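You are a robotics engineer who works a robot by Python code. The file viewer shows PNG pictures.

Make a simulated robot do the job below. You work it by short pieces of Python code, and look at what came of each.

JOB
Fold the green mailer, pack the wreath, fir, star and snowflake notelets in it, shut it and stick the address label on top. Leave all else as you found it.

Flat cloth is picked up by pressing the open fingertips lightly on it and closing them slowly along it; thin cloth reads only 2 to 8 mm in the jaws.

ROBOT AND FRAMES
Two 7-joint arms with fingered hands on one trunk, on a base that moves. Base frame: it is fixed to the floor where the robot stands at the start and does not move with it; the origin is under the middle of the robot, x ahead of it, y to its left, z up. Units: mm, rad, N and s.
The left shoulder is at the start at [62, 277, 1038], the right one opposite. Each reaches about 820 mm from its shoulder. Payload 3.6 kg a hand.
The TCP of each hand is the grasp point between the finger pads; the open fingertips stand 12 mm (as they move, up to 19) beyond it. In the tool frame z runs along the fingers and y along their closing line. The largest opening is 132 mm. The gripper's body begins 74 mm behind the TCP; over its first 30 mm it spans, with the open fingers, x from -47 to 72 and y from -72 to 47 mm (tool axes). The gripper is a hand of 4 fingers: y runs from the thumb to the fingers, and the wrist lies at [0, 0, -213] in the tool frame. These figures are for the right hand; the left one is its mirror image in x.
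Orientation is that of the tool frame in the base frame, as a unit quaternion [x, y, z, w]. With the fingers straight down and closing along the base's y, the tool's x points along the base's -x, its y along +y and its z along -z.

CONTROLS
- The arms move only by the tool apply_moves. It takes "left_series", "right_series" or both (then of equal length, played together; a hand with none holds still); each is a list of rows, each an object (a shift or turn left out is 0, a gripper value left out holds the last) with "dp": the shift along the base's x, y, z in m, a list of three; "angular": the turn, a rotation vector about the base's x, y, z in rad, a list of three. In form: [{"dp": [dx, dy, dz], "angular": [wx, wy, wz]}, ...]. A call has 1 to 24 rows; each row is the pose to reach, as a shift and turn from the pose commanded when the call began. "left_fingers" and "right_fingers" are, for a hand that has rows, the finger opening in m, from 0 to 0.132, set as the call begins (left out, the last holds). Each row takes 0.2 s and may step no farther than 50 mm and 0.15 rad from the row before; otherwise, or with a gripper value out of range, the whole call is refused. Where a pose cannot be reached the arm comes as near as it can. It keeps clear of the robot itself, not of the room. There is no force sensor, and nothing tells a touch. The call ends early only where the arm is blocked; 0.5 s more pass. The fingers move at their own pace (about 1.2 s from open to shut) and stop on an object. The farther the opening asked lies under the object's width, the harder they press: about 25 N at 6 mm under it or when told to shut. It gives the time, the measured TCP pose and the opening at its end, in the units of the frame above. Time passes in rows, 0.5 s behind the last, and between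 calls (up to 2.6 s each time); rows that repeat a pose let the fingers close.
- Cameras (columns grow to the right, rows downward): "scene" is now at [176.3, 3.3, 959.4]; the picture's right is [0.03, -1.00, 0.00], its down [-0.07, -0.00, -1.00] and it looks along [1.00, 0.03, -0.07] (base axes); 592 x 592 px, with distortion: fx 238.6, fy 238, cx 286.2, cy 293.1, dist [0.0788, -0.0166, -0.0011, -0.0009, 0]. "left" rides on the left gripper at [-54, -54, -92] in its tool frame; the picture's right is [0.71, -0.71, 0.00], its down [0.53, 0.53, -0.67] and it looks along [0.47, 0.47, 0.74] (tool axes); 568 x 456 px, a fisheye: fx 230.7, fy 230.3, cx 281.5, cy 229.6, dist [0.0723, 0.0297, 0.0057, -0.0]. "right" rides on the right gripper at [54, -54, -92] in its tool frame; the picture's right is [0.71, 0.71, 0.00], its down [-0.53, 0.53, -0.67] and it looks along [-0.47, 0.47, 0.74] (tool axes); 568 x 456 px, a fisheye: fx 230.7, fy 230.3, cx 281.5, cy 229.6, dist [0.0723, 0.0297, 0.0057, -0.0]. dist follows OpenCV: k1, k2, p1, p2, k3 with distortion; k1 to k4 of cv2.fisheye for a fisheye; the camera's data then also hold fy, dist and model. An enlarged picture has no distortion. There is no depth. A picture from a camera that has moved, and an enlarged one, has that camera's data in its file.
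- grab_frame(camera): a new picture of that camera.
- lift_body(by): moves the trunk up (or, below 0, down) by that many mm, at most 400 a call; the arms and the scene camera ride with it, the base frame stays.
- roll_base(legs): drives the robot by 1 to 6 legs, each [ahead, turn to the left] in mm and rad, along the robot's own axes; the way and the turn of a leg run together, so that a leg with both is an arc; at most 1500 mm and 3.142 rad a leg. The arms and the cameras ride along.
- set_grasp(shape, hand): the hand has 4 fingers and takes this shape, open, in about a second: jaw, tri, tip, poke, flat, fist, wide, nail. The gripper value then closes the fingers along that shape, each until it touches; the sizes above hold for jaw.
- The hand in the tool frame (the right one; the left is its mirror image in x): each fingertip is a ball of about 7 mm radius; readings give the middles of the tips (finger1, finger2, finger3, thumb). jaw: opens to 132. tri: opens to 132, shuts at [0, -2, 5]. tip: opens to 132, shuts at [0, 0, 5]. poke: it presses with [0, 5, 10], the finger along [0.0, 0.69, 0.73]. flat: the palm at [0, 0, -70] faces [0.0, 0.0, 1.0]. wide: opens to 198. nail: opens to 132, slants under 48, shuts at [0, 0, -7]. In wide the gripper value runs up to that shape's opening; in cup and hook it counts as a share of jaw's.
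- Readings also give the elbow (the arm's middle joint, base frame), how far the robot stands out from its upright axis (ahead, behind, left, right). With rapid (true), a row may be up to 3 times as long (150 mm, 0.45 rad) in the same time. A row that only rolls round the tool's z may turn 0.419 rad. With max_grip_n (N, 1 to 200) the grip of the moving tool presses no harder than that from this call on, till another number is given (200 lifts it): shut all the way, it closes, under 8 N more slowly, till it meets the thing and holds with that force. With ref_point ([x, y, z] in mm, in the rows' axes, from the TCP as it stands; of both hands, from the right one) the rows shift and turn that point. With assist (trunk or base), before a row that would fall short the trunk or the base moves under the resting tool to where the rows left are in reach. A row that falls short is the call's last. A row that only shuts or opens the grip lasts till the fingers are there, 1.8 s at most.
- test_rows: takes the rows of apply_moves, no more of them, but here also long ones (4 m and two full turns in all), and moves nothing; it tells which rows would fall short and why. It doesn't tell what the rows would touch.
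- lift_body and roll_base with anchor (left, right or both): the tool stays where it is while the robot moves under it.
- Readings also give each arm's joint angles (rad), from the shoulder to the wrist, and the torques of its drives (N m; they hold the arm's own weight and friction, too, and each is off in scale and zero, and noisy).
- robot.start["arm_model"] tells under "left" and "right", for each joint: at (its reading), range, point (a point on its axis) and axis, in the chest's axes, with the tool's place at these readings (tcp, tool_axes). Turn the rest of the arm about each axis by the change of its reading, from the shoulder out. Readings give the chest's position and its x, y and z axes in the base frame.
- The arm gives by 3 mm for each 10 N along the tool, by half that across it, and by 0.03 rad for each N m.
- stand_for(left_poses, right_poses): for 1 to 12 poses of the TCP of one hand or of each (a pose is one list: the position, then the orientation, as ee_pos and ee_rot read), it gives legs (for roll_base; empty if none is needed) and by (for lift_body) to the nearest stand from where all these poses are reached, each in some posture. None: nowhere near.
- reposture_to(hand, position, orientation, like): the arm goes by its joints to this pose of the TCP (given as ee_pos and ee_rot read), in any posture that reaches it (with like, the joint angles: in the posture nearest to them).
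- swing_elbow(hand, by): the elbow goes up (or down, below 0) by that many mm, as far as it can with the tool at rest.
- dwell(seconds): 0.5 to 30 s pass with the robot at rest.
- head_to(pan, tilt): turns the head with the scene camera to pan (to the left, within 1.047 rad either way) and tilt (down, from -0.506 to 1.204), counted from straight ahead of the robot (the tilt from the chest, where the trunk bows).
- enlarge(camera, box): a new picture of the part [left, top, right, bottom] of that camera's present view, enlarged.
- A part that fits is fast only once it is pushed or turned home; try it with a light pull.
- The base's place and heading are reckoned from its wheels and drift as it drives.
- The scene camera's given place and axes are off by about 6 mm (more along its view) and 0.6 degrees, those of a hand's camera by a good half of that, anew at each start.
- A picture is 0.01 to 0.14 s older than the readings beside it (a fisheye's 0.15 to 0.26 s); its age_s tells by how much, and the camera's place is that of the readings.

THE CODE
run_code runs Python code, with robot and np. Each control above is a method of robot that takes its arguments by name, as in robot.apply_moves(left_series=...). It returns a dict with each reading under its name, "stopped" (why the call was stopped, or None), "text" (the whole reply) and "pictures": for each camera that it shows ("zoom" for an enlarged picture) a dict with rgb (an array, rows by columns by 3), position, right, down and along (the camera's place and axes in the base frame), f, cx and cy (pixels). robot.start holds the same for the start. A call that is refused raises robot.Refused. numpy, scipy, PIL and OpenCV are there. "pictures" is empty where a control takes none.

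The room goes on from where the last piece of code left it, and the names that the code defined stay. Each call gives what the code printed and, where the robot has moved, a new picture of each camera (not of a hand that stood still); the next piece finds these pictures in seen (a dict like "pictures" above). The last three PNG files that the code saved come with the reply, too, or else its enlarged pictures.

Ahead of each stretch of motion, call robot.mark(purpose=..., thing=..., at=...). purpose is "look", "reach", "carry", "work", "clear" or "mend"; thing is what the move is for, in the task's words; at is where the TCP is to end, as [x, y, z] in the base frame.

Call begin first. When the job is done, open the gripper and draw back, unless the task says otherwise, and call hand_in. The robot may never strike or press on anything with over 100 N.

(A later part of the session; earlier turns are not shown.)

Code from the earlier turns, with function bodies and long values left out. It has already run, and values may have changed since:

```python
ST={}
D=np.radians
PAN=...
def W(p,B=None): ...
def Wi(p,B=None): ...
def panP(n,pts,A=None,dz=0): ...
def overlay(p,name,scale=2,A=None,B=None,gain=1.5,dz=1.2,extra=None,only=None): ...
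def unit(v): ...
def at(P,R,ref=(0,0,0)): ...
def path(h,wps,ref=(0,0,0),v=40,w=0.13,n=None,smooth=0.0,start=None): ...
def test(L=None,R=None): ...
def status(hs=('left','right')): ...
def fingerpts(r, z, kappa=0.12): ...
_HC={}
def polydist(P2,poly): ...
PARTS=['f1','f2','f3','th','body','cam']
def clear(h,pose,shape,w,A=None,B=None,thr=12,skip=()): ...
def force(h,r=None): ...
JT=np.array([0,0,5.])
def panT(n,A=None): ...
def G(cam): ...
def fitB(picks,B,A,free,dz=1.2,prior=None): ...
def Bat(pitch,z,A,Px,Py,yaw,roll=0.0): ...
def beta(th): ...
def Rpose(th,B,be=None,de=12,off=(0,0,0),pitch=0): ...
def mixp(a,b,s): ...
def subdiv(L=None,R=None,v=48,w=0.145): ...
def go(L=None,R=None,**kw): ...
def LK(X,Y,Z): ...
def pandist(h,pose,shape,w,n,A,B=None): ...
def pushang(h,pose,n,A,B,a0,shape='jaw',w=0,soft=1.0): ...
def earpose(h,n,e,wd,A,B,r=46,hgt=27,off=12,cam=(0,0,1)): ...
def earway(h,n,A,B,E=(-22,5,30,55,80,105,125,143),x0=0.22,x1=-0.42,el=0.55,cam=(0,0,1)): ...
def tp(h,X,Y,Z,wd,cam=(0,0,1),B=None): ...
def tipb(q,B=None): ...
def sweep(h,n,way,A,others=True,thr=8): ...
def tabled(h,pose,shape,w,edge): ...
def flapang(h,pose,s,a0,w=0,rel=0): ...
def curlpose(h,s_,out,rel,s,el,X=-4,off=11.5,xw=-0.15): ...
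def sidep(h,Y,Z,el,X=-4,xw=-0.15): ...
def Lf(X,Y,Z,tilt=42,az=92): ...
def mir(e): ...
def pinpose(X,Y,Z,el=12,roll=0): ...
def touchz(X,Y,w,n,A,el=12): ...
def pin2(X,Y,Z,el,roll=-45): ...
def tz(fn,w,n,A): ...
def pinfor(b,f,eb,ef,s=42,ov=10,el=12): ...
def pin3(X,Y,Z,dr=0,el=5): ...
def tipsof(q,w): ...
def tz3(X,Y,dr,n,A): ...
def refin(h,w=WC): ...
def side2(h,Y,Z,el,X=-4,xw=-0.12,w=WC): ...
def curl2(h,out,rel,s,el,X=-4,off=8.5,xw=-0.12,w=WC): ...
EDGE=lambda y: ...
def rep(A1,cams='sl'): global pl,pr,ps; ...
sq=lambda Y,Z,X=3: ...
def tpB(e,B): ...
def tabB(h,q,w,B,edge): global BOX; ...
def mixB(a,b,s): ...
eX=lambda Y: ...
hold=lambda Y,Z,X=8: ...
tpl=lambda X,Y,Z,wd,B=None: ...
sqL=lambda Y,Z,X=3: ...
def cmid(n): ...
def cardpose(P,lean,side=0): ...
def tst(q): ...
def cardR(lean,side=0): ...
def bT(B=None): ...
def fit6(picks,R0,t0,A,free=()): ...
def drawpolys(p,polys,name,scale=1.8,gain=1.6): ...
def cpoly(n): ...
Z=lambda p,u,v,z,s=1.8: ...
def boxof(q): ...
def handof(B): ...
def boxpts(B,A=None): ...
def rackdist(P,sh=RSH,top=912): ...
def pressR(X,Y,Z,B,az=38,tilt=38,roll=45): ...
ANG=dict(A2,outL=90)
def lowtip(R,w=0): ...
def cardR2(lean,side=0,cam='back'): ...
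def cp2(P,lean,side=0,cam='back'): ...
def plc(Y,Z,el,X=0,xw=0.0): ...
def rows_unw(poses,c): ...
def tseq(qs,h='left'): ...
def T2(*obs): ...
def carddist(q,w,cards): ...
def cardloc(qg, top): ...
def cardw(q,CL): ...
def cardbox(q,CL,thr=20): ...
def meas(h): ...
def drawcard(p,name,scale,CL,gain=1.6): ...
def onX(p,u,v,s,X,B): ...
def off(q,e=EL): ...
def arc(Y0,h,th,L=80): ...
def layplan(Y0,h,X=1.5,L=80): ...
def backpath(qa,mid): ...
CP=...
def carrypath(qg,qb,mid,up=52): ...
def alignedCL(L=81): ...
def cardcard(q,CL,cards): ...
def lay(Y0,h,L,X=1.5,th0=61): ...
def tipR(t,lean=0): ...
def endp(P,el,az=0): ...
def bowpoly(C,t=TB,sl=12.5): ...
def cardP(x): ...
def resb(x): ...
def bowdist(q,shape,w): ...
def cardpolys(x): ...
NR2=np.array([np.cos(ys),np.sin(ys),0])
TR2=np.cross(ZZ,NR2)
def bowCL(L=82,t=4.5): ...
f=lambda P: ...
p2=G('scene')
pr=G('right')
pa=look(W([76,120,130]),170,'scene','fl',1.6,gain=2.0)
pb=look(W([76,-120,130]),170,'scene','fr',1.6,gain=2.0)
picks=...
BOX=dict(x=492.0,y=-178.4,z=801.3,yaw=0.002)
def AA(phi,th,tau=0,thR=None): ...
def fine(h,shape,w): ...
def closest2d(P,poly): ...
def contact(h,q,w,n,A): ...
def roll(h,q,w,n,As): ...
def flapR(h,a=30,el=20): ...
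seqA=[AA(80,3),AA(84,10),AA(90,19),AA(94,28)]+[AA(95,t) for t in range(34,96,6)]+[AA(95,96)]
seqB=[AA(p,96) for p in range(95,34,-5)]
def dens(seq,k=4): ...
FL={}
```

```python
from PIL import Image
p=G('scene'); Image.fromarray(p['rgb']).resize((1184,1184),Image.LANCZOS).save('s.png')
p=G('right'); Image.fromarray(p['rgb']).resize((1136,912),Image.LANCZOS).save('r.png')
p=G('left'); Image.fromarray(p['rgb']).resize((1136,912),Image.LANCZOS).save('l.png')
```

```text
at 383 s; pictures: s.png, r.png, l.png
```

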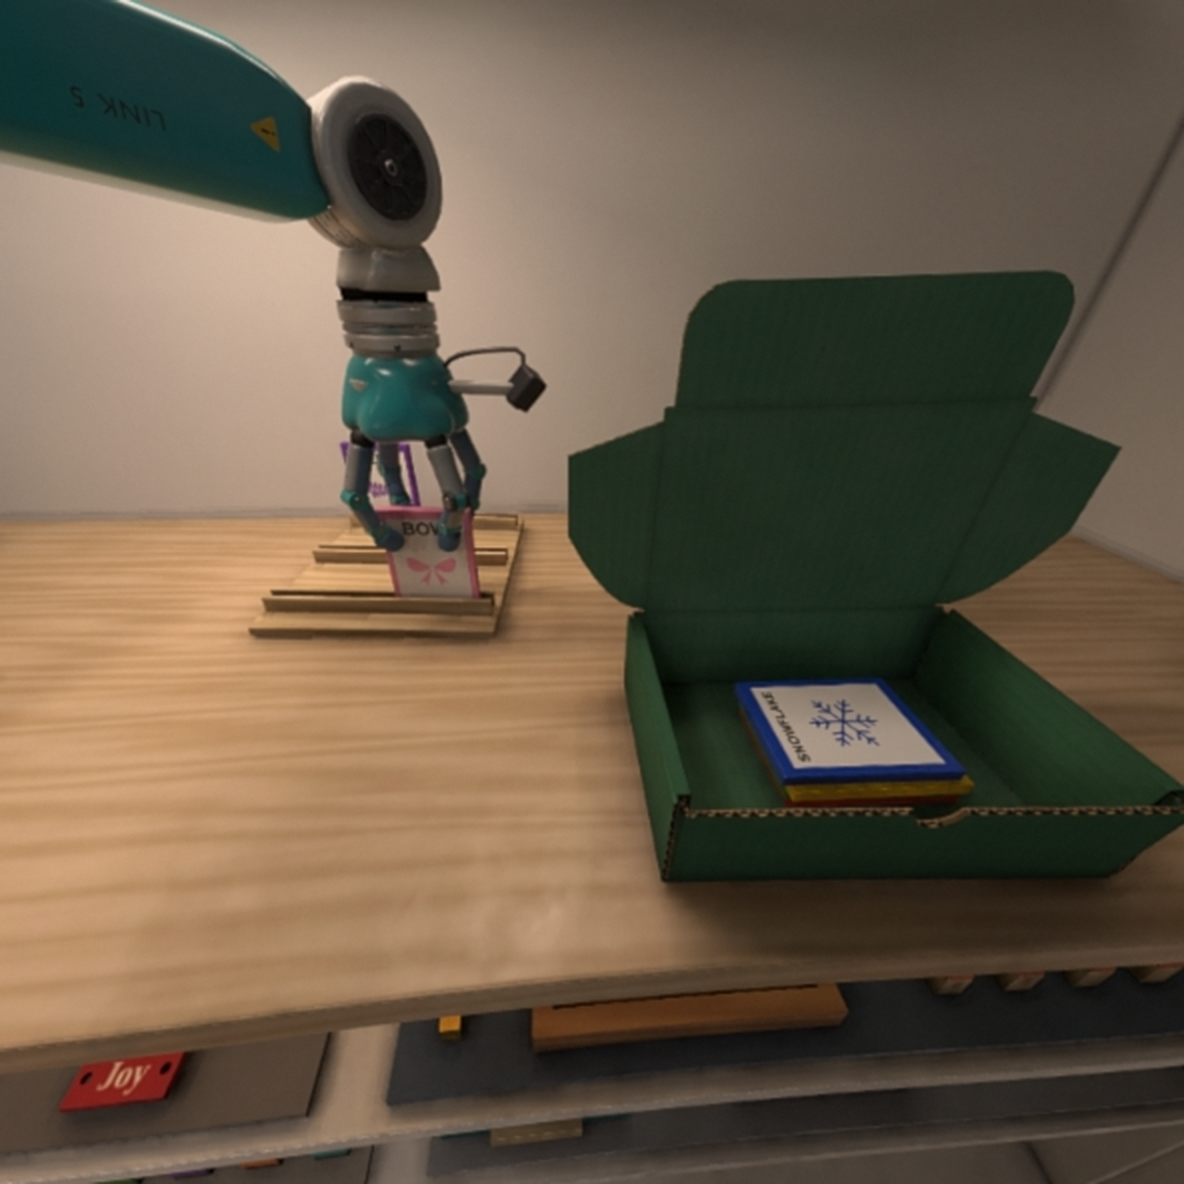

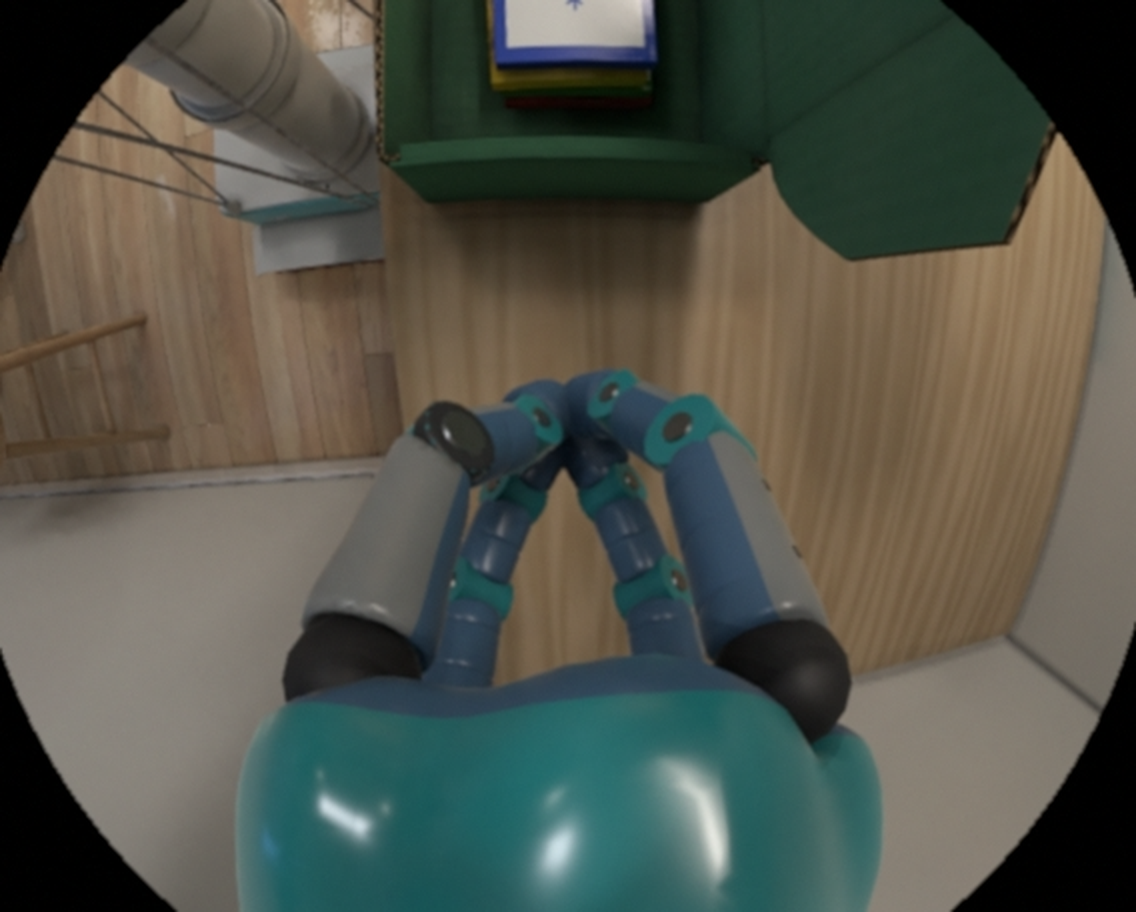

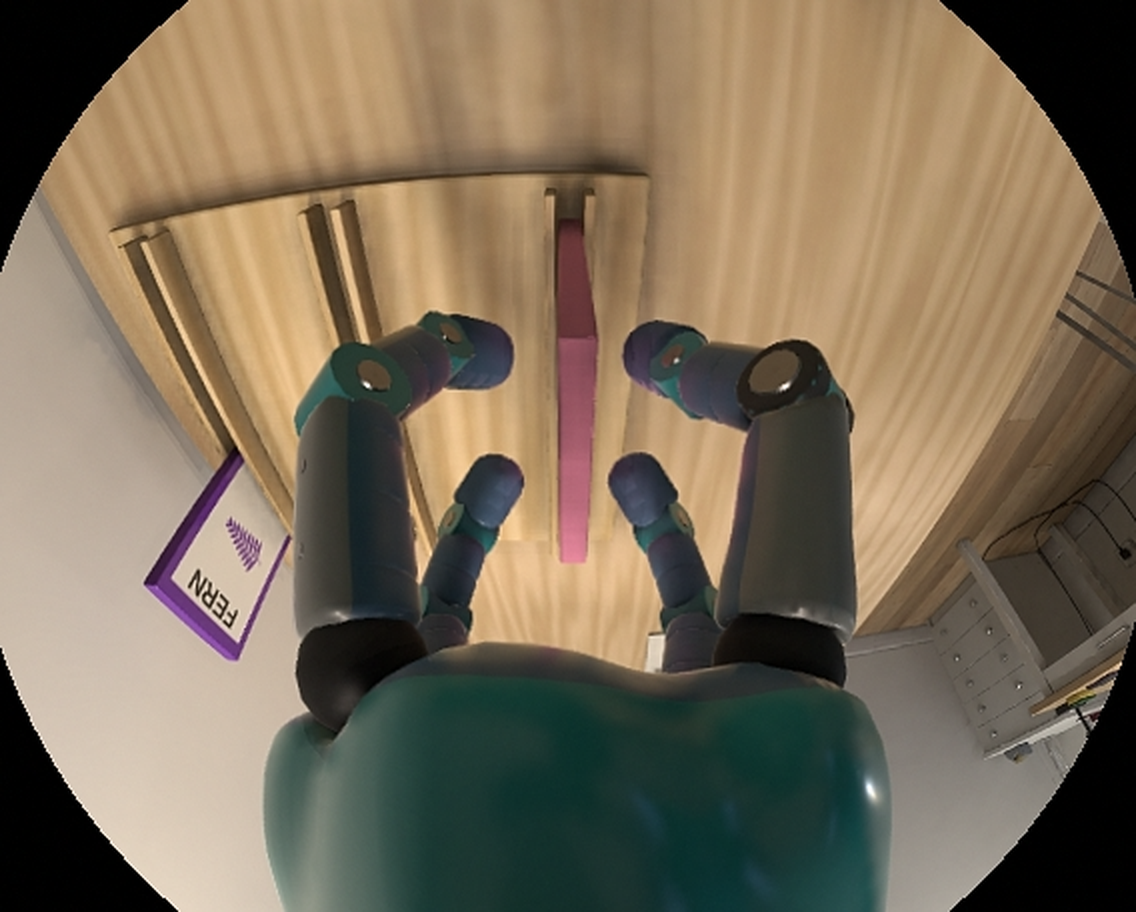

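```python
for h in ('left','right'):
    a,b=FL[h]
    print(h)
    for q,A in list(zip(a,seqA))+list(zip(b,seqB)):
        d,c,nv,k,j=contact(h,q,0,'dL' if h=='left' else 'dR',A)
        print(round(180-A['back']-A['lid']),A['dL'],Wi([q[0]+q[1]@JT])[0].round(1),round(d,1),c.round(0),nv.round(2),k,j)
print(CP)
```

```text
left
80 3 [ 76.4 159.1 165.3] -0.0 [232. 158.   0.] [0.51 0.86 0.09] 2 57
84 10 [ 76.2 158.4 165.6] 0.0 [232. 158.   0.] [0.5  0.87 0.05] 2 57
90 19 [ 78.3 156.6 167.3] 0.0 [250. 156.   0.] [0.74 0.44 0.51] 3 54
94 28 [ 78.6 153.4 168.7] -0.0 [250. 155.   0.] [0.69 0.55 0.47] 3 54
95 34 [ 75.8 150.7 169.4] 0.0 [251. 155.   0.] [0.65 0.62 0.45] 3 54
95 40 [ 71.4 147.5 169.8] 0.0 [251. 154.   0.] [0.63 0.69 0.36] 3 55
95 46 [ 67.5 144.  170.1] -0.0 [251. 153.   0.] [0.6  0.75 0.26] 3 56
95 52 [ 64.  140.1 170.4] -0.0 [251. 152.   0.] [0.53 0.81 0.24] 3 56
95 58 [ 60.9 136.  170.7] 0.0 [252. 151.   0.] [0.48 0.87 0.15] 3 57
95 64 [ 58.4 131.7 170.9] -0.0 [252. 150.   0.] [0.41 0.91 0.05] 3 58
95 70 [ 56.3 127.2 171.1] -0.0 [252. 149.   0.] [ 0.34  0.94 -0.03] 3 59
95 76 [ 55.1 123.5 171.2] 0.0 [245. 139.   0.] [ 0.24  0.97 -0.02] 3 74
95 82 [ 54.2 119.9 171.3] 0.0 [245. 138.   0.] [ 0.14  0.99 -0.01] 3 74
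95 88 [ 53.8 116.2 171.3] 0.0 [245. 137.   0.] [ 0.03  1.   -0.  ] 3 74
95 94 [ 53.7 112.6 171.3] 0.0 [245. 137.   0.] [-0.07  1.    0.01] 3 74
95 96 [ 53.8 111.4 171.3] 0.0 [245. 136.   0.] [-0.11  0.99  0.01] 3 74
95 96 [ 53.8 111.4 171.3] 0.0 [245. 136.   0.] [-0.11  0.99  0.01] 3 74
90 96 [ 44.3 111.4 168.8] 0.0 [245. 136.   0.] [-0.11  0.99  0.  ] 3 74
85 96 [ 35.  111.4 165.4] -0.0 [245. 136.   0.] [-0.11  0.99 -0.01] 3 74
80 96 [ 26.1 111.4 161.3] -0.0 [245. 136.   0.] [-0.1   0.99 -0.02] 3 74
75 96 [ 17.5 111.4 156.4] 0.0 [245. 136.   0.] [-0.1   0.99 -0.03] 3 74
70 96 [  9.4 111.4 150.8] -0.0 [245. 136.   0.] [-0.1   0.99 -0.04] 3 74
65 96 [  1.9 111.4 144.5] -0.0 [245. 136.   0.] [-0.1   0.99 -0.04] 3 74
60 96 [ -5.1 111.4 137.5] -0.0 [245. 136.   0.] [-0.09  0.99 -0.05] 3 74
55 96 [-11.5 111.4 130. ] 0.0 [245. 136.   0.] [-0.09  0.99 -0.06] 3 74
50 96 [-17.2 111.4 121.9] 0.0 [246. 136.   0.] [-0.08  0.99 -0.07] 3 74
45 96 [-22.2 111.4 113.4] -0.0 [246. 136.   0.] [-0.08  0.99 -0.07] 3 74
40 96 [-26.4 111.4 104.4] -0.0 [246. 136.   0.] [-0.07  0.99 -0.08] 3 74
35 96 [-29.8 111.4  95.1] -0.0 [246. 136.   0.] [-0.06  0.99 -0.09] 3 74
right
80 3 [  76.5 -159.1  165.3] -0.0 [ 232. -158.    0.] [ 0.52 -0.85  0.09] 2 57
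84 10 [  76.2 -158.4  165.6] -0.0 [ 232. -158.    0.] [ 0.5  -0.86  0.05] 2 57
90 19 [  78.3 -156.5  167.3] -0.0 [ 250. -156.    0.] [ 0.75 -0.43  0.51] 3 54
94 28 [  78.6 -153.4  168.7] 0.0 [ 250. -155.    0.] [ 0.7  -0.55  0.47] 3 54
95 34 [  75.8 -150.7  169.4] -0.0 [ 251. -155.    0.] [ 0.65 -0.61  0.45] 3 54
95 40 [  71.5 -147.5  169.7] 0.0 [ 251. -154.    0.] [ 0.64 -0.68  0.35] 3 55
95 46 [  67.5 -144.   170.1] 0.0 [ 251. -153.    0.] [ 0.61 -0.75  0.26] 3 56
95 52 [  64.  -140.1  170.4] -0.0 [ 251. -152.    0.] [ 0.54 -0.81  0.24] 3 56
95 58 [  60.9 -136.   170.7] 0.0 [ 252. -151.    0.] [ 0.48 -0.86  0.15] 3 57
95 64 [  58.4 -131.7  170.9] 0.0 [ 252. -150.    0.] [ 0.42 -0.91  0.05] 3 58
95 70 [  56.4 -127.2  171.1] 0.0 [ 252. -149.    0.] [ 0.34 -0.94 -0.03] 3 59
95 76 [  55.1 -123.5  171.2] -0.0 [ 245. -139.    0.] [ 0.24 -0.97 -0.02] 3 74
95 82 [  54.3 -119.9  171.3] -0.0 [ 245. -138.    0.] [ 0.14 -0.99 -0.01] 3 74
95 88 [  53.8 -116.2  171.3] 0.0 [ 245. -137.    0.] [ 0.04 -1.   -0.  ] 3 74
95 94 [  53.7 -112.6  171.3] -0.0 [ 245. -137.    0.] [-0.07 -1.    0.01] 3 74
95 96 [  53.8 -111.4  171.3] -0.0 [ 245. -136.    0.] [-0.1  -0.99  0.01] 3 74
95 96 [  53.8 -111.4  171.3] -0.0 [ 245. -136.    0.] [-0.1  -0.99  0.01] 3 74
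90 96 [  44.3 -111.4  168.8] 0.0 [ 245. -136.    0.] [-0.1  -0.99  0.  ] 3 74
85 96 [  35.  -111.4  165.4] -0.0 [ 245. -136.    0.] [-0.1  -0.99 -0.01] 3 74
80 96 [  26.1 -111.4  161.3] 0.0 [ 245. -136.    0.] [-0.1  -0.99 -0.02] 3 74
75 96 [  17.6 -111.4  156.4] 0.0 [ 245. -136.    0.] [-0.1  -0.99 -0.03] 3 74
70 96 [   9.5 -111.4  150.8] -0.0 [ 245. -136.    0.] [-0.1  -0.99 -0.04] 3 74
65 96 [   1.9 -111.4  144.5] 0.0 [ 245. -136.    0.] [-0.09 -0.99 -0.04] 3 74
60 96 [  -5.1 -111.4  137.5] -0.0 [ 245. -136.    0.] [-0.09 -0.99 -0.05] 3 74
55 96 [ -11.5 -111.4  130. ] 0.0 [ 245. -136.    0.] [-0.08 -0.99 -0.06] 3 74
50 96 [ -17.2 -111.4  121.9] -0.0 [ 246. -136.    0.] [-0.08 -0.99 -0.07] 3 74
45 96 [ -22.2 -111.4  113.4] 0.0 [ 246. -136.    0.] [-0.07 -0.99 -0.07] 3 74
40 96 [ -26.4 -111.4  104.4] 0.0 [ 246. -136.    0.] [-0.07 -0.99 -0.08] 3 74
35 96 [ -29.8 -111.4   95.2] 0.0 [ 246. -136.    0.] [-0.06 -0.99 -0.09] 3 74
{'fern': array([843., 185., 909.])}
at 383 s; pictures: none, as the robot has not moved
```

```python
CP['bow']=np.array([657,93,909.])
def settle(h,q,n,A,w=0):
    for _ in range(6):
        d,c,nv,k,j=contact(h,q,w,n,A); 
        nh=unit([nv[0],nv[1],0]); q=(q[0]-d*nh/(nh@nv),q[1])
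    return q
FL2={}
for h,n in (('left','dL'),('right','dR')):
    q0=FL[h][0][0]; q0=settle(h,(q0[0]+[0,0,-11],q0[1]),n,seqA[0])
    a=roll(h,q0,0,n,dens(seqA))[::4]; b=roll(h,a[-1],0,n,dens(seqB))[::4]; FL2[h]=(a,b)
h='left'
for q,A in list(zip(FL2[h][0],seqA))+list(zip(FL2[h][1],seqB)):
    d,c,nv,k,j=contact(h,q,0,'dL',A)
    print(round(180-A['back']-A['lid']),A['dL'],Wi([q[0]+q[1]@JT])[0].round(1),round(d,1),c.round(0),nv.round(2),k,j,clear(h,q,'jaw',0,A,skip=('dL',)))
# approach
def sh(q,v): return (q[0]+bT()[0]@np.array(v,float),q[1])
for h in ('left','right'):
    for dx in (15,20,25,30,35,45,55):
        print(h,dx,clear(h,sh(FL2[h][0][0],[dx,0,0]),'jaw',0,thr=30),clear(h,sh(FL2[h][0][0],[dx,0,0]),'jaw',46,thr=30) if h=='left' else '')
```

```text
80 3 [ 78.  162.1 154.3] -0.0 [250. 158.   0.] [0.47 0.88 0.11] 3 43 {}
84 10 [ 79.  161.4 154.8] -0.0 [250. 158.   0.] [0.46 0.88 0.1 ] 3 43 {}
90 19 [ 82.1 159.3 156.4] -0.0 [250. 158.   0.] [0.44 0.89 0.1 ] 3 43 {}
94 28 [ 81.8 156.  157.8] 0.0 [250. 158.   0.] [0.51 0.86 0.  ] 3 44 {}
95 34 [ 78.8 153.1 158.6] -0.0 [250. 158.   0.] [0.49 0.87 0.  ] 3 44 {}
95 40 [ 74.1 149.6 159. ] 0.0 [250. 158.   0.] [0.48 0.88 0.  ] 3 44 {}
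95 46 [ 69.7 145.8 159.4] -0.0 [250. 158.   0.] [0.47 0.88 0.01] 3 44 {}
95 52 [ 65.8 141.5 159.7] 0.0 [250. 158.   0.] [0.45 0.89 0.01] 3 44 {}
95 58 [ 62.4 136.8 160. ] -0.0 [250. 158.   0.] [0.44 0.9  0.01] 3 44 {}
95 64 [ 59.5 131.8 160.3] -0.0 [250. 158.   0.] [0.42 0.91 0.01] 3 44 {}
95 70 [ 57.3 126.9 160.5] -0.0 [246. 153.   0.] [ 0.34  0.94 -0.03] 3 49 {}
95 76 [ 55.9 123.1 160.6] 0.0 [234. 137.   0.] [ 0.24  0.97 -0.02] 3 74 {}
95 82 [ 55.1 119.6 160.6] -0.0 [234. 136.   0.] [ 0.14  0.99 -0.01] 3 74 {}
95 88 [ 54.7 116.2 160.7] 0.0 [234. 136.   0.] [ 0.03  1.   -0.  ] 3 74 {}
95 94 [ 54.6 112.7 160.7] 0.0 [234. 135.   0.] [-0.07  1.    0.01] 3 74 {}
95 96 [ 54.7 111.6 160.7] -0.0 [234. 135.   0.] [-0.11  0.99  0.01] 3 74 {}
95 96 [ 54.7 111.6 160.7] -0.0 [234. 135.   0.] [-0.11  0.99  0.01] 3 74 {}
90 96 [ 46.1 111.6 158.3] -0.0 [235. 135.   0.] [-0.11  0.99  0.  ] 3 74 {}
85 96 [ 37.7 111.6 155.1] 0.0 [235. 135.   0.] [-0.11  0.99 -0.01] 3 74 {}
80 96 [ 29.7 111.6 151.3] -0.0 [235. 135.   0.] [-0.1   0.99 -0.02] 3 74 {}
75 96 [ 22.  111.6 146.7] 0.0 [235. 135.   0.] [-0.1   0.99 -0.03] 3 74 {}
70 96 [ 14.8 111.6 141.5] -0.0 [235. 135.   0.] [-0.1   0.99 -0.04] 3 74 {}
65 96 [  8.  111.6 135.7] -0.0 [235. 135.   0.] [-0.1   0.99 -0.04] 3 74 {}
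60 96 [  1.7 111.6 129.3] -0.0 [235. 135.   0.] [-0.09  0.99 -0.05] 3 74 {}
55 96 [ -4.  111.6 122.4] -0.0 [235. 135.   0.] [-0.09  0.99 -0.06] 3 74 {}
50 96 [ -9.  111.6 115. ] 0.0 [235. 135.   0.] [-0.08  0.99 -0.07] 3 74 {}
45 96 [-13.5 111.6 107.2] -0.0 [235. 135.   0.] [-0.08  0.99 -0.07] 3 74 {}
40 96 [-17.2 111.6  99.1] 0.0 [235. 135.   0.] [-0.07  0.99 -0.08] 3 74 {}
35 96 [-20.2 111.6  90.6] 0.0 [235. 135.   0.] [-0.06  0.99 -0.09] 3 74 {'outL:f2': 11.6, 'outL:f3': 9.5, 'spL:f2': 11.6, 'spL:f3': 9.5, 'inL:f3': 11.6}
left 15 {'dL:f1': 11.6, 'dL:f2': 11.1, 'dL:f3': -0.8, 'dL:th': -4.5} {'dL:f1': 28.5, 'dL:f2': 27.7, 'dL:f3': -1.2, 'dL:th': -8.1}
left 20 {'dL:f1': 16.5, 'dL:f2': 15.8, 'dL:f3': 1.8, 'dL:th': -3.1} {'dL:f3': -6.2, 'dL:th': -7.9}
left 25 {'dL:f1': 21.4, 'dL:f2': 20.5, 'dL:f3': 4.4, 'dL:th': -1.0} {'dL:f3': -6.4, 'dL:th': -6.2}
left 30 {'dL:f1': 26.3, 'dL:f2': 25.4, 'dL:f3': 6.8, 'dL:th': 1.4} {'dL:f3': -3.9, 'dL:th': -2.5}
left 35 {'dL:f3': 9.8, 'dL:th': 4.7} {'dL:f3': -1.0, 'dL:th': 0.9}
left 45 {'dL:f3': 15.4, 'dL:th': 11.3} {'dL:f3': 4.7, 'dL:th': 8.3}
left 55 {'dL:f3': 21.2, 'dL:th': 17.3} {'dL:f3': 11.2, 'dL:th': 15.9}
right 15 {'dR:f1': 18.0, 'dR:f2': 17.3, 'dR:f3': 2.8, 'dR:th': -2.1} 
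right 20 {'dR:f1': 23.0, 'dR:f2': 22.1, 'dR:f3': 5.4, 'dR:th': 0.1} 
right 25 {'dR:f1': 27.9, 'dR:f2': 26.9, 'dR:f3': 7.9, 'dR:th': 2.5} 
right 30 {'dR:f3': 10.8, 'dR:th': 5.7} 
right 35 {'dR:f3': 13.7, 'dR:th': 8.9} 
right 45 {'dR:f3': 19.4, 'dR:th': 15.1} 
right 55 {'dR:f3': 24.2, 'dR:th': 22.3}
at 383 s; pictures: none, as the robot has not moved
```

```python
for h,n in (('left','dL'),('right','dR')):
    q0=FL[h][0][0]; q0=settle(h,(q0[0]+[0,0,-20],q0[1]),n,seqA[0])
    a=roll(h,q0,0,n,dens(seqA))[::4]; b=roll(h,a[-1],0,n,dens(seqB))[::4]; FL2[h]=(a,b)
h='left'
for q,A in list(zip(FL2[h][0],seqA))+list(zip(FL2[h][1],seqB)):
    d,c,nv,k,j=contact(h,q,0,'dL',A)
    print(round(180-A['back']-A['lid']),A['dL'],Wi([q[0]+q[1]@JT])[0].round(1),round(d,1),c.round(0),nv.round(2),k,j,clear(h,q,'jaw',0,A,skip=('dL',)))
for h in ('left','right'):
    for dx in (15,20,25,30,35,45,55):
        print(h,dx,clear(h,sh(FL2[h][0][0],[dx,0,0]),'jaw',0,thr=30))
```

```text
80 3 [ 78.6 162.7 145.3] 0.0 [239. 158.   0.] [0.5  0.86 0.09] 3 45 {}
84 10 [ 78.8 162.  145.7] 0.0 [239. 158.   0.] [0.49 0.87 0.05] 3 45 {}
90 19 [ 80.8 160.  147.2] 0.0 [240. 158.   0.] [ 0.47  0.88 -0.  ] 3 45 {}
94 28 [ 79.9 156.6 148.7] 0.0 [240. 158.   0.] [ 0.45  0.89 -0.03] 3 45 {}
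95 34 [ 76.7 153.7 149.5] 0.0 [240. 158.   0.] [ 0.44  0.9  -0.04] 3 45 {}
95 40 [ 71.9 150.3 149.9] -0.0 [240. 158.   0.] [ 0.42  0.91 -0.04] 3 45 {}
95 46 [ 67.6 146.4 150.2] -0.0 [240. 158.   0.] [ 0.41  0.91 -0.04] 3 45 {}
95 52 [ 63.7 142.1 150.6] -0.0 [240. 158.   0.] [ 0.39  0.92 -0.03] 3 45 {}
95 58 [ 60.3 137.4 150.9] 0.0 [240. 158.   0.] [ 0.38  0.92 -0.03] 3 45 {}
95 64 [ 57.4 132.4 151.1] -0.0 [240. 158.   0.] [ 0.37  0.93 -0.03] 3 45 {}
95 70 [ 55.1 127.4 151.3] -0.0 [237. 154.   0.] [ 0.34  0.94 -0.03] 3 49 {}
95 76 [ 53.7 123.4 151.5] -0.0 [225. 139.   0.] [ 0.24  0.97 -0.02] 3 74 {}
95 82 [ 52.9 119.8 151.5] 0.0 [225. 138.   0.] [ 0.14  0.99 -0.01] 3 74 {}
95 88 [ 52.4 116.2 151.6] 0.0 [225. 137.   0.] [ 0.03  1.   -0.  ] 3 74 {}
95 94 [ 52.4 112.6 151.6] -0.0 [225. 136.   0.] [-0.07  1.    0.01] 3 74 {}
95 96 [ 52.4 111.5 151.6] -0.0 [225. 136.   0.] [-0.11  0.99  0.01] 3 74 {}
95 96 [ 52.4 111.5 151.6] -0.0 [225. 136.   0.] [-0.11  0.99  0.01] 3 74 {}
90 96 [ 44.6 111.5 149. ] -0.0 [225. 136.   0.] [-0.11  0.99  0.  ] 3 74 {}
85 96 [ 37.1 111.5 145.8] -0.0 [225. 136.   0.] [-0.11  0.99 -0.01] 3 74 {}
80 96 [ 29.9 111.5 141.9] -0.0 [225. 136.   0.] [-0.1   0.99 -0.02] 3 74 {}
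75 96 [ 23.  111.5 137.4] 0.0 [225. 136.   0.] [-0.1   0.99 -0.03] 3 74 {}
70 96 [ 16.6 111.5 132.3] -0.0 [225. 136.   0.] [-0.1   0.99 -0.04] 3 74 {}
65 96 [ 10.6 111.5 126.7] 0.0 [226. 136.   0.] [-0.1   0.99 -0.04] 3 74 {}
60 96 [  5.1 111.5 120.6] -0.0 [226. 136.   0.] [-0.09  0.99 -0.05] 3 74 {}
55 96 [  0.2 111.5 114. ] -0.0 [226. 136.   0.] [-0.09  0.99 -0.06] 3 74 {}
50 96 [ -4.2 111.5 107. ] 0.0 [226. 136.   0.] [-0.08  0.99 -0.07] 3 74 {}
45 96 [ -7.9 111.5  99.7] 0.0 [226. 136.   0.] [-0.08  0.99 -0.07] 3 74 {}
40 96 [-11.  111.5  92. ] -0.0 [226. 136.   0.] [-0.07  0.99 -0.08] 3 74 {'outL:f3': 10.7, 'spL:f3': 10.7}
35 96 [-13.4 111.5  84.1] 0.0 [226. 136.   0.] [-0.06  0.99 -0.09] 3 74 {'efL:f3': 8.8, 'outL:f2': 5.2, 'outL:f3': 3.5, 'spL:f2': 5.2, 'spL:f3': 3.5, 'inL:f2': 7.4, 'inL:f3': 5.4}
left 15 {'dL:f1': 12.4, 'dL:f2': 12.0, 'dL:f3': 0.1, 'dL:th': -3.8}
left 20 {'dL:f1': 17.3, 'dL:f2': 16.6, 'dL:f3': 2.7, 'dL:th': -2.2}
left 25 {'dL:f1': 22.2, 'dL:f2': 21.4, 'dL:f3': 5.3, 'dL:th': -0.1}
left 30 {'dL:f1': 27.1, 'dL:f2': 26.2, 'dL:f3': 7.7, 'dL:th': 2.1}
left 35 {'dL:f3': 10.7, 'dL:th': 4.2}
left 45 {'dL:f3': 16.4, 'dL:th': 8.2}
left 55 {'dL:f3': 22.0, 'dL:th': 15.0}
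right 15 {'dR:f1': 18.9, 'dR:f2': 18.2, 'dR:f3': 3.7, 'dR:th': -1.1}
right 20 {'dR:f1': 23.8, 'dR:f2': 22.9, 'dR:f3': 6.2, 'dR:th': 0.9}
right 25 {'dR:f1': 28.7, 'dR:f2': 27.8, 'dR:f3': 8.8, 'dR:th': 3.0}
right 30 {'dR:f3': 11.7, 'dR:th': 5.1}
right 35 {'dR:f3': 14.6, 'dR:th': 6.8}
right 45 {'dR:f3': 20.3, 'dR:th': 12.5}
right 55 {'dR:f3': 25.1, 'dR:th': 20.5}
at 383 s; pictures: none, as the robot has not moved
```

```python
aL,bL=FL2['left']; aR,bR=FL2['right']
cL=ST['cmd_left']; cR=ST['cmd_right']
preL=sh(aL[0],[62,4,0]); preR=sh(aR[0],[45,-2,0])
print(preL[0],preR[0],clear('left',preL,'jaw',46,thr=30),clear('right',preR,'jaw',0,thr=30))
up=(cL[0]+[0,0,42],cL[1])
m=mixp(up,preL,0.45); m=(m[0]+[6,12,14],m[1])
PL=path('left',[up+(22,),m,preL],v=30,w=0.12,smooth=0.5)
m1=mixp(cR,preR,0.5); m1=(np.array([556,-392,944.]),m1[1]); m2=mixp(cR,preR,0.85); m2=(np.array([606,-372,947.]),m2[1])
PR=path('right',[m1,m2,preR],v=30,w=0.12,smooth=0.6,n=len(PL))
PL=path('left',[up+(22,),m,preL],v=30,w=0.12,smooth=0.5,n=len(PR))
for l,r in zip(PL,PR):
    print(l[0].round(0),clear('left',l,'jaw',46,thr=25),carddist(l,46,CP),'|',r[0].round(0),(r[0]+r[1]@[0,0,-213]).round(0),clear('right',r,'jaw',0,thr=25))
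test(PL,PR)
print(robot.test_rows(left_series=rows_unw(PL[1::2]+[preL]+aL[::3]+bL[::2],cL),right_series=rows_unw(PR[1::2]+[preR]+aR[::3]+bR[::2],cR))['text'])
```

```text
[629.874  -7.338 948.287] [ 613.59  -346.922  948.287] {'dL:f3': 19.9, 'dL:th': 16.6} {'dR:f3': 21.9, 'dR:th': 13.8}
[659.  93. 917.] {} {'bow': 6.9} | [ 491. -386.  936.] [ 475. -483. 1125.] {}
[659.  92. 934.] {} {'bow': 17.3} | [ 502. -387.  938.] [ 480. -494. 1121.] {}
[658.  87. 941.] {} {'bow': 22.0} | [ 513. -388.  939.] [ 485. -504. 1115.] {}
[657.  81. 945.] {} {'bow': 23.7} | [ 523. -389.  940.] [ 490. -514. 1109.] {}
[655.  75. 948.] {} {} | [ 534. -390.  941.] [ 494. -523. 1103.] {}
[654.  69. 952.] {} {} | [ 545. -391.  943.] [ 499. -532. 1096.] {}
[653.  62. 955.] {} {} | [ 556. -391.  944.] [ 503. -538. 1088.] {}
[650.  54. 956.] {} {} | [ 566. -388.  945.] [ 507. -541. 1080.] {}
[647.  44. 955.] {} {'bow': 23.3} | [ 576. -384.  945.] [ 510. -543. 1071.] {}
[643.  34. 953.] {} {'bow': 20.5} | [ 587. -380.  946.] [ 514. -543. 1061.] {}
[640.  23. 952.] {} {'bow': 20.4} | [ 597. -376.  946.] [ 517. -543. 1052.] {}
[637.  13. 951.] {} {'bow': 18.3} | [ 605. -369.  947.] [ 519. -539. 1042.] {}
[633.   3. 950.] {'dL:th': 24.2} {'bow': 15.0} | [ 610. -359.  948.] [ 517. -531. 1032.] {'dR:th': 21.2}
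[630.  -7. 948.] {'dL:f3': 19.9, 'dL:th': 16.6} {'bow': 11.4} | [ 614. -347.  948.] [ 514. -520. 1021.] {'dR:f3': 21.9, 'dR:th': 13.8}
14 rows: every row is in reach
every row is in reach
left fingertips at the last pose, as now bent (base frame): [[500.0, -63.0, 906.0], [493.0, -51.0, 867.0], [458.0, -71.0, 868.0], [464.0, -84.0, 906.0]]
right fingertips at the last pose, as now bent (base frame): [[483.0, -292.0, 890.0], [481.0, -293.0, 881.0], [473.0, -289.0, 880.0], [476.0, -287.0, 888.0]]
at 383 s; pictures: scene
```

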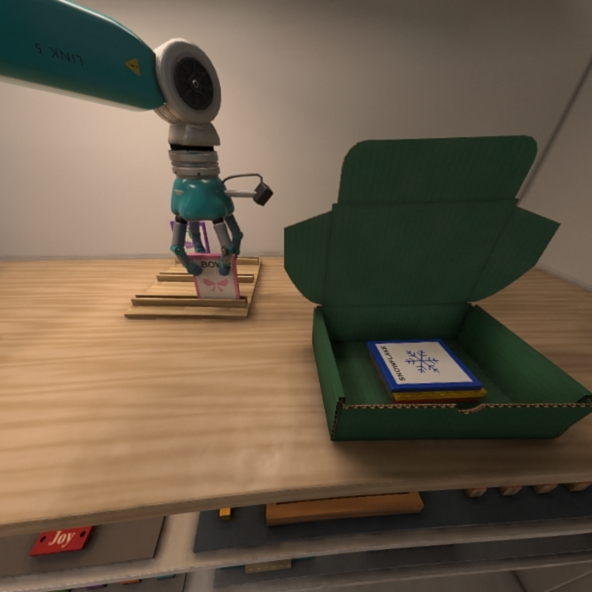

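```python
print(NR2,TR2)
NR2=np.array([1.,0,0]); TR2=np.array([0,1.,0])
preL=sh(aL[0],[60,4,14]); up=(cL[0]+[0,0,45],cL[1])
m=mixp(up,preL,0.45); m=(m[0]+[4,10,14],m[1])
PL=path('left',[up+(22,),m,preL],v=30,w=0.12,smooth=0.5,n=len(PR))
PR=path('right',[m1,m2,preR],v=30,w=0.12,smooth=0.6,n=len(PL))
for l,r in zip(PL,PR):
    print(l[0].round(0),clear('left',l,'jaw',46,thr=25),carddist(l,46,CP))
ok=all(min([99]+list(carddist(l,46,CP).values()))>15 for l in PL[1:])
print(ok)
if ok:
    robot.mark(purpose='reach',thing='dust flaps of the mailer',at=preL[0].round().tolist())
    go(PL,PR)
```

```text
[ 0.998 -0.055  0.   ] [ 0.055  0.998 -0.   ]
[659.  93. 917.] {} {'bow': 5.8}
[659.  92. 935.] {} {'bow': 17.9}
[658.  87. 945.] {} {'bow': 24.8}
[656.  81. 949.] {} {}
[654.  74. 954.] {} {}
[652.  68. 958.] {} {}
[650.  61. 962.] {} {}
[648.  53. 964.] {} {}
[644.  43. 964.] {} {}
[641.  33. 964.] {} {}
[638.  23. 963.] {} {}
[634.  13. 963.] {} {}
[631.   3. 963.] {} {}
[628.  -7. 962.] {'dL:f3': 18.3, 'dL:th': 24.0} {}
True
14 rows: every row is in reach
left pos [627.1, -6.8, 965.7] err [-0.774  0.542  3.413] rot err [-0.005, -0.001, -0.001] w 46.1 elbow [370.0, 408.3, 1012.3] 
   q [0.789, 0.597, -0.89, 1.758, -2.213, 0.494, -0.73] tau [12.97, 2.69, 3.34, 2.37, 0.01, -0.72, -0.05] 
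   tips tool [[-29.6, -0.4, 3.9], [-0.1, 28.7, 4.9], [28.4, -0.1, 5.2], [-0.5, -28.9, 5.6]] 
   tips box [[158.8, 172.3, 183.0], [152.0, 183.4, 143.7], [117.0, 162.9, 143.8], [124.2, 150.7, 182.1]]
right pos [612.9, -347.5, 947.8] err [-0.69  -0.578 -0.487] rot err [0.004, 0.003, -0.001] w 0.0 elbow [226.7, -554.3, 1058.0] 
   q [0.319, 1.138, -0.393, 1.529, 2.356, -0.848, 0.981] tau [10.5, 12.4, 7.9, 0.36, 0.81, 0.13, -0.1] 
   tips tool [[6.8, -0.4, 4.9], [0.9, 5.2, 5.9], [-6.6, 0.3, 6.5], [0.1, -4.8, 6.0]] 
   tips box [[127.7, -166.1, 149.6], [126.5, -167.6, 141.6], [118.9, -163.2, 139.7], [121.1, -161.8, 147.7]]
t 386.1 chest [110.4, 1.0, 1182.4] stopped None
at 386 s; pictures: scene, right, left
```

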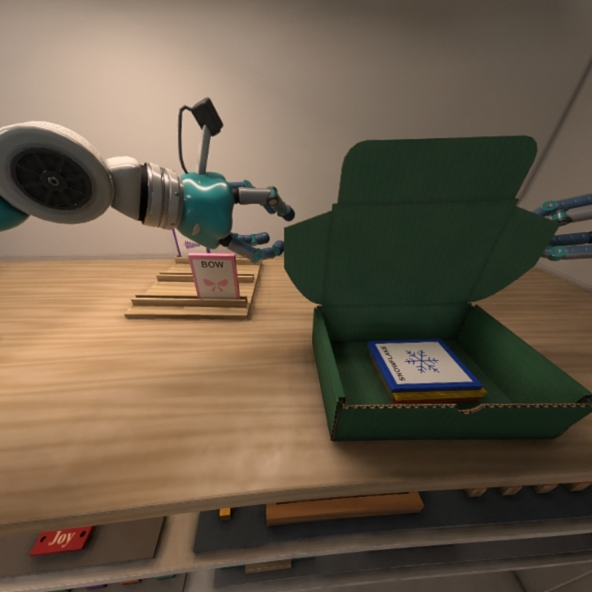

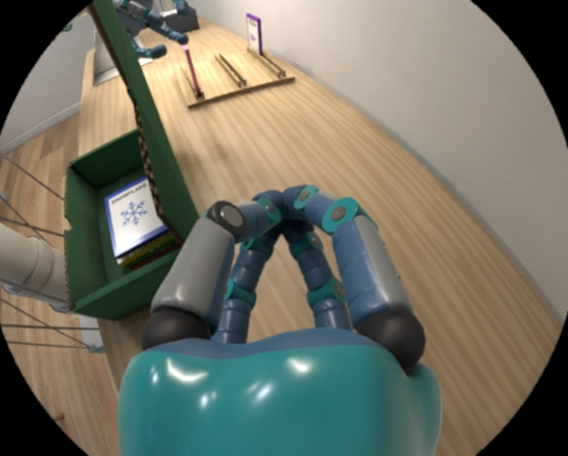

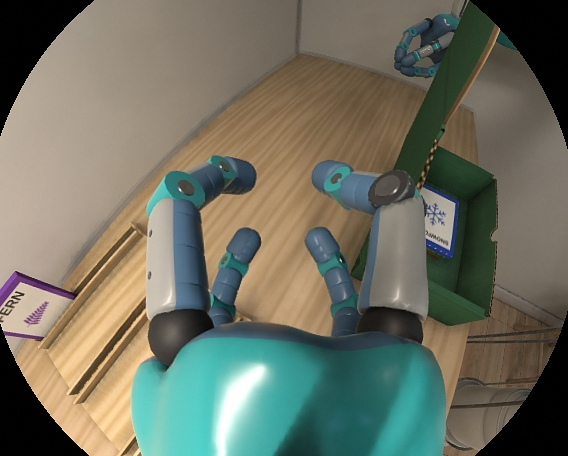

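```python
for c in ('left','right'):
    p=G(c); overlay(dict(p,rgb=p['rgb'].astype(float)),'o'+c,2.0,gain=1.4,only=['lid','dL','dR','tuck','spL','spR','front'],dz=0)
```

```text
at 386 s; pictures: oleft.png, oright.png
```

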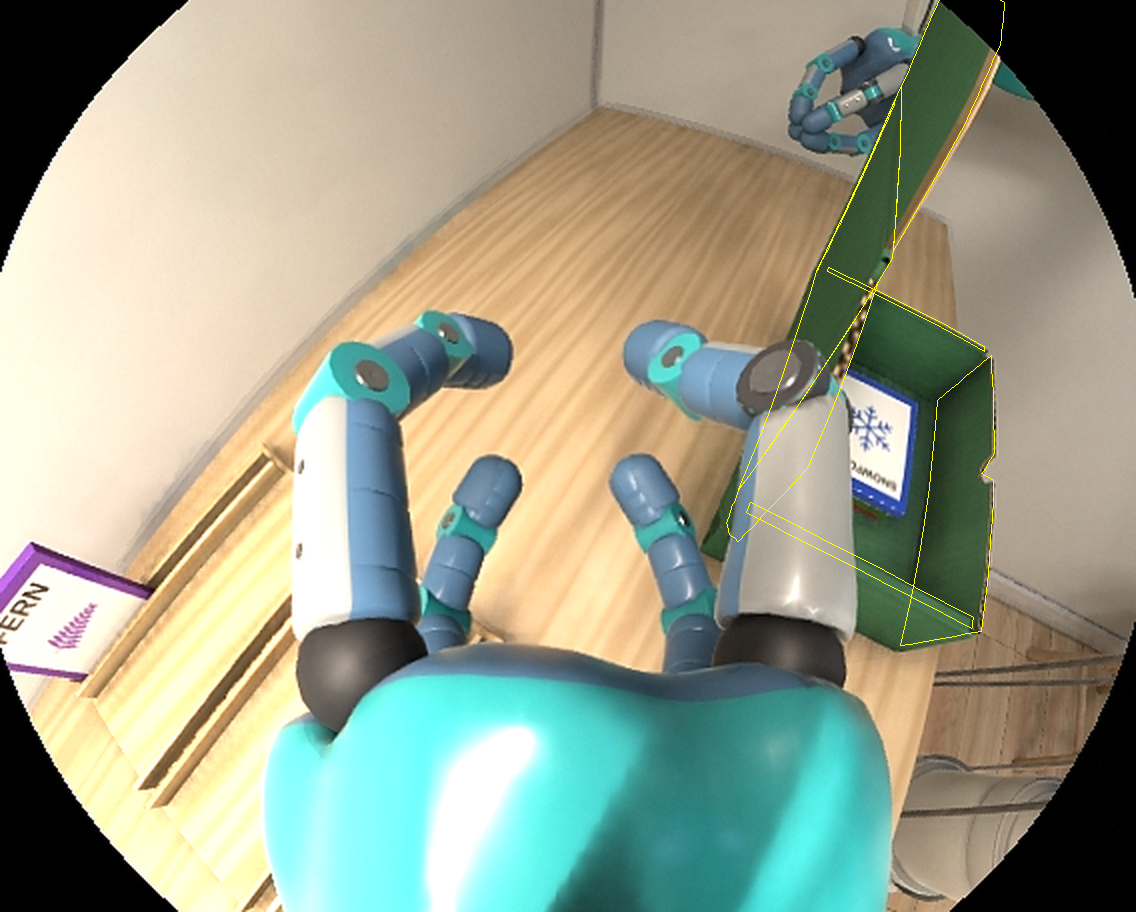

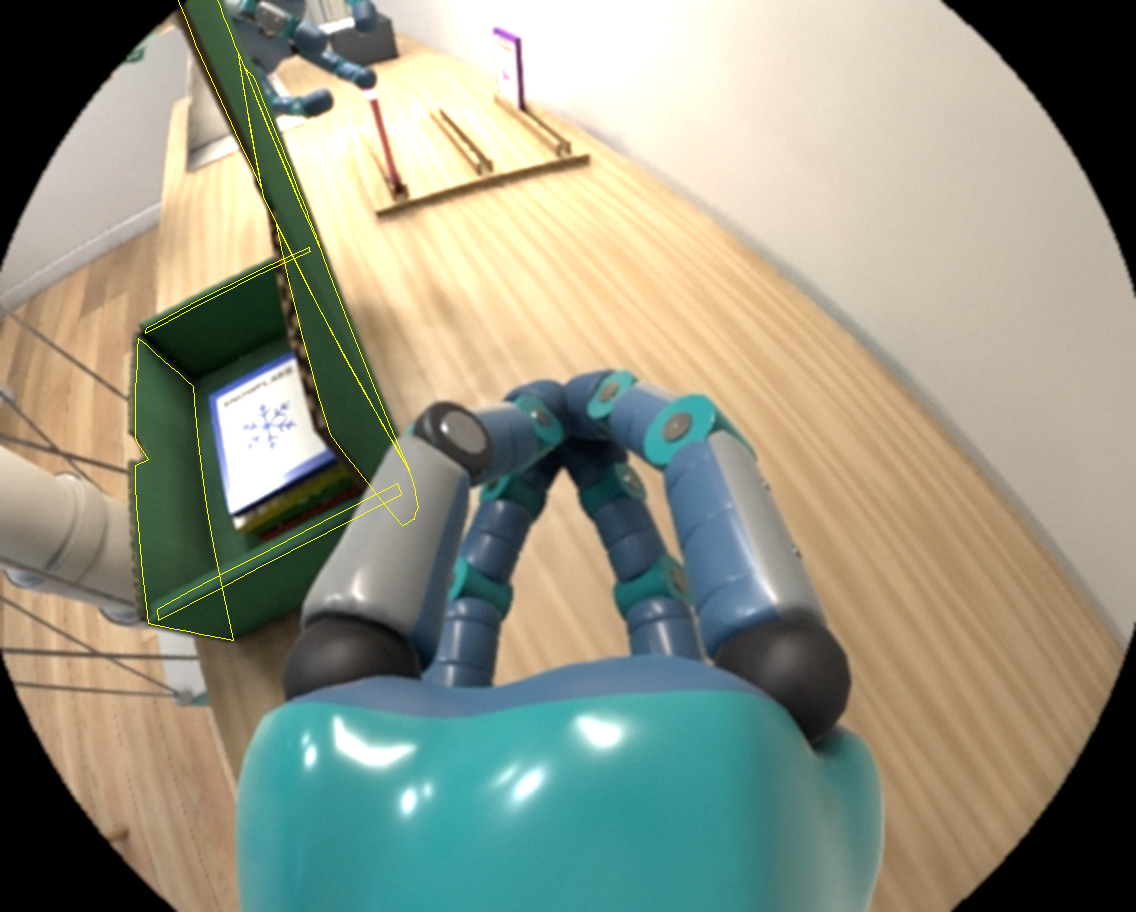

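```python
def ins(h,q,d): return sh(q,[0,-d if h=='left' else d,0])
PL=[sh(aL[0],[52,1,8]),sh(aL[0],[40,-1,1]),sh(aL[0],[28,-2,-1]),sh(aL[0],[18,-2,-1]),sh(aL[0],[9,-2,-1]),sh(aL[0],[1,-2,-1])]+[sh(q,[0,-2,-1]) for q in (aL[2],aL[3],aL[5],aL[6],aL[7])]
PR=[sh(aR[0],[41,0,0]),sh(aR[0],[34,2,0]),sh(aR[0],[26,2,0]),sh(aR[0],[17,2,0]),sh(aR[0],[9,2,0]),sh(aR[0],[1,2,0])]+[sh(q,[0,2,0]) for q in (aR[2],aR[3],aR[5],aR[6],aR[7])]
robot.mark(purpose='work',thing='dust flaps of the mailer',at=PL[-1][0].round().tolist())
r=go(PL,PR,lf=0)
print(force('left').round(1),force('right').round(1))
A=AA(95,52)
for c in ('left','right'):
    p=G(c); overlay(dict(p,rgb=p['rgb'].astype(float)),'o'+c,2.0,A=A,gain=1.4,only=['lid','dL','dR','tuck','spL','spR','front'],dz=0)
```

```text
11 rows: every row is in reach
left pos [554.3, -35.6, 953.8] err [ 1.228 -1.478  1.203] rot err [-0.005, 0.002, -0.0] w 0.1 elbow [327.4, 390.9, 957.0] 
   q [0.595, 0.482, -0.836, 1.979, -2.536, 0.675, -0.592] tau [10.68, 0.67, 2.21, 3.1, -0.09, -0.83, -0.01] 
   tips tool [[-5.8, -0.2, 4.2], [0.6, 4.8, 5.0], [5.3, -0.7, 6.8], [0.1, -4.5, 6.2]] 
   tips box [[68.7, 140.0, 155.0], [66.8, 141.2, 147.2], [61.5, 136.0, 147.2], [63.2, 135.1, 153.3]]
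right pos [552.6, -323.3, 953.5] err [-1.087 -0.884 -0.096] rot err [0.0, 0.004, -0.004] w 0.0 elbow [177.9, -574.3, 1076.8] 
   q [0.106, 1.25, -0.323, 1.819, 2.388, -0.686, 1.002] tau [7.36, 12.41, 7.64, 0.67, 0.69, 0.14, -0.06] 
   tips tool [[6.8, -0.4, 4.9], [0.9, 5.2, 5.9], [-6.6, 0.3, 6.5], [0.1, -4.8, 6.0]] 
   tips box [[67.4, -141.8, 155.3], [66.3, -143.3, 147.3], [58.7, -138.9, 145.4], [60.9, -137.5, 153.4]]
t 388.7 chest [109.6, 0.1, 1182.3] stopped None
[-4.7 10.4  1.3] [ 2.5  4.6 -5.7]
at 389 s; pictures: scene, right, left, oleft.png, oright.png
```

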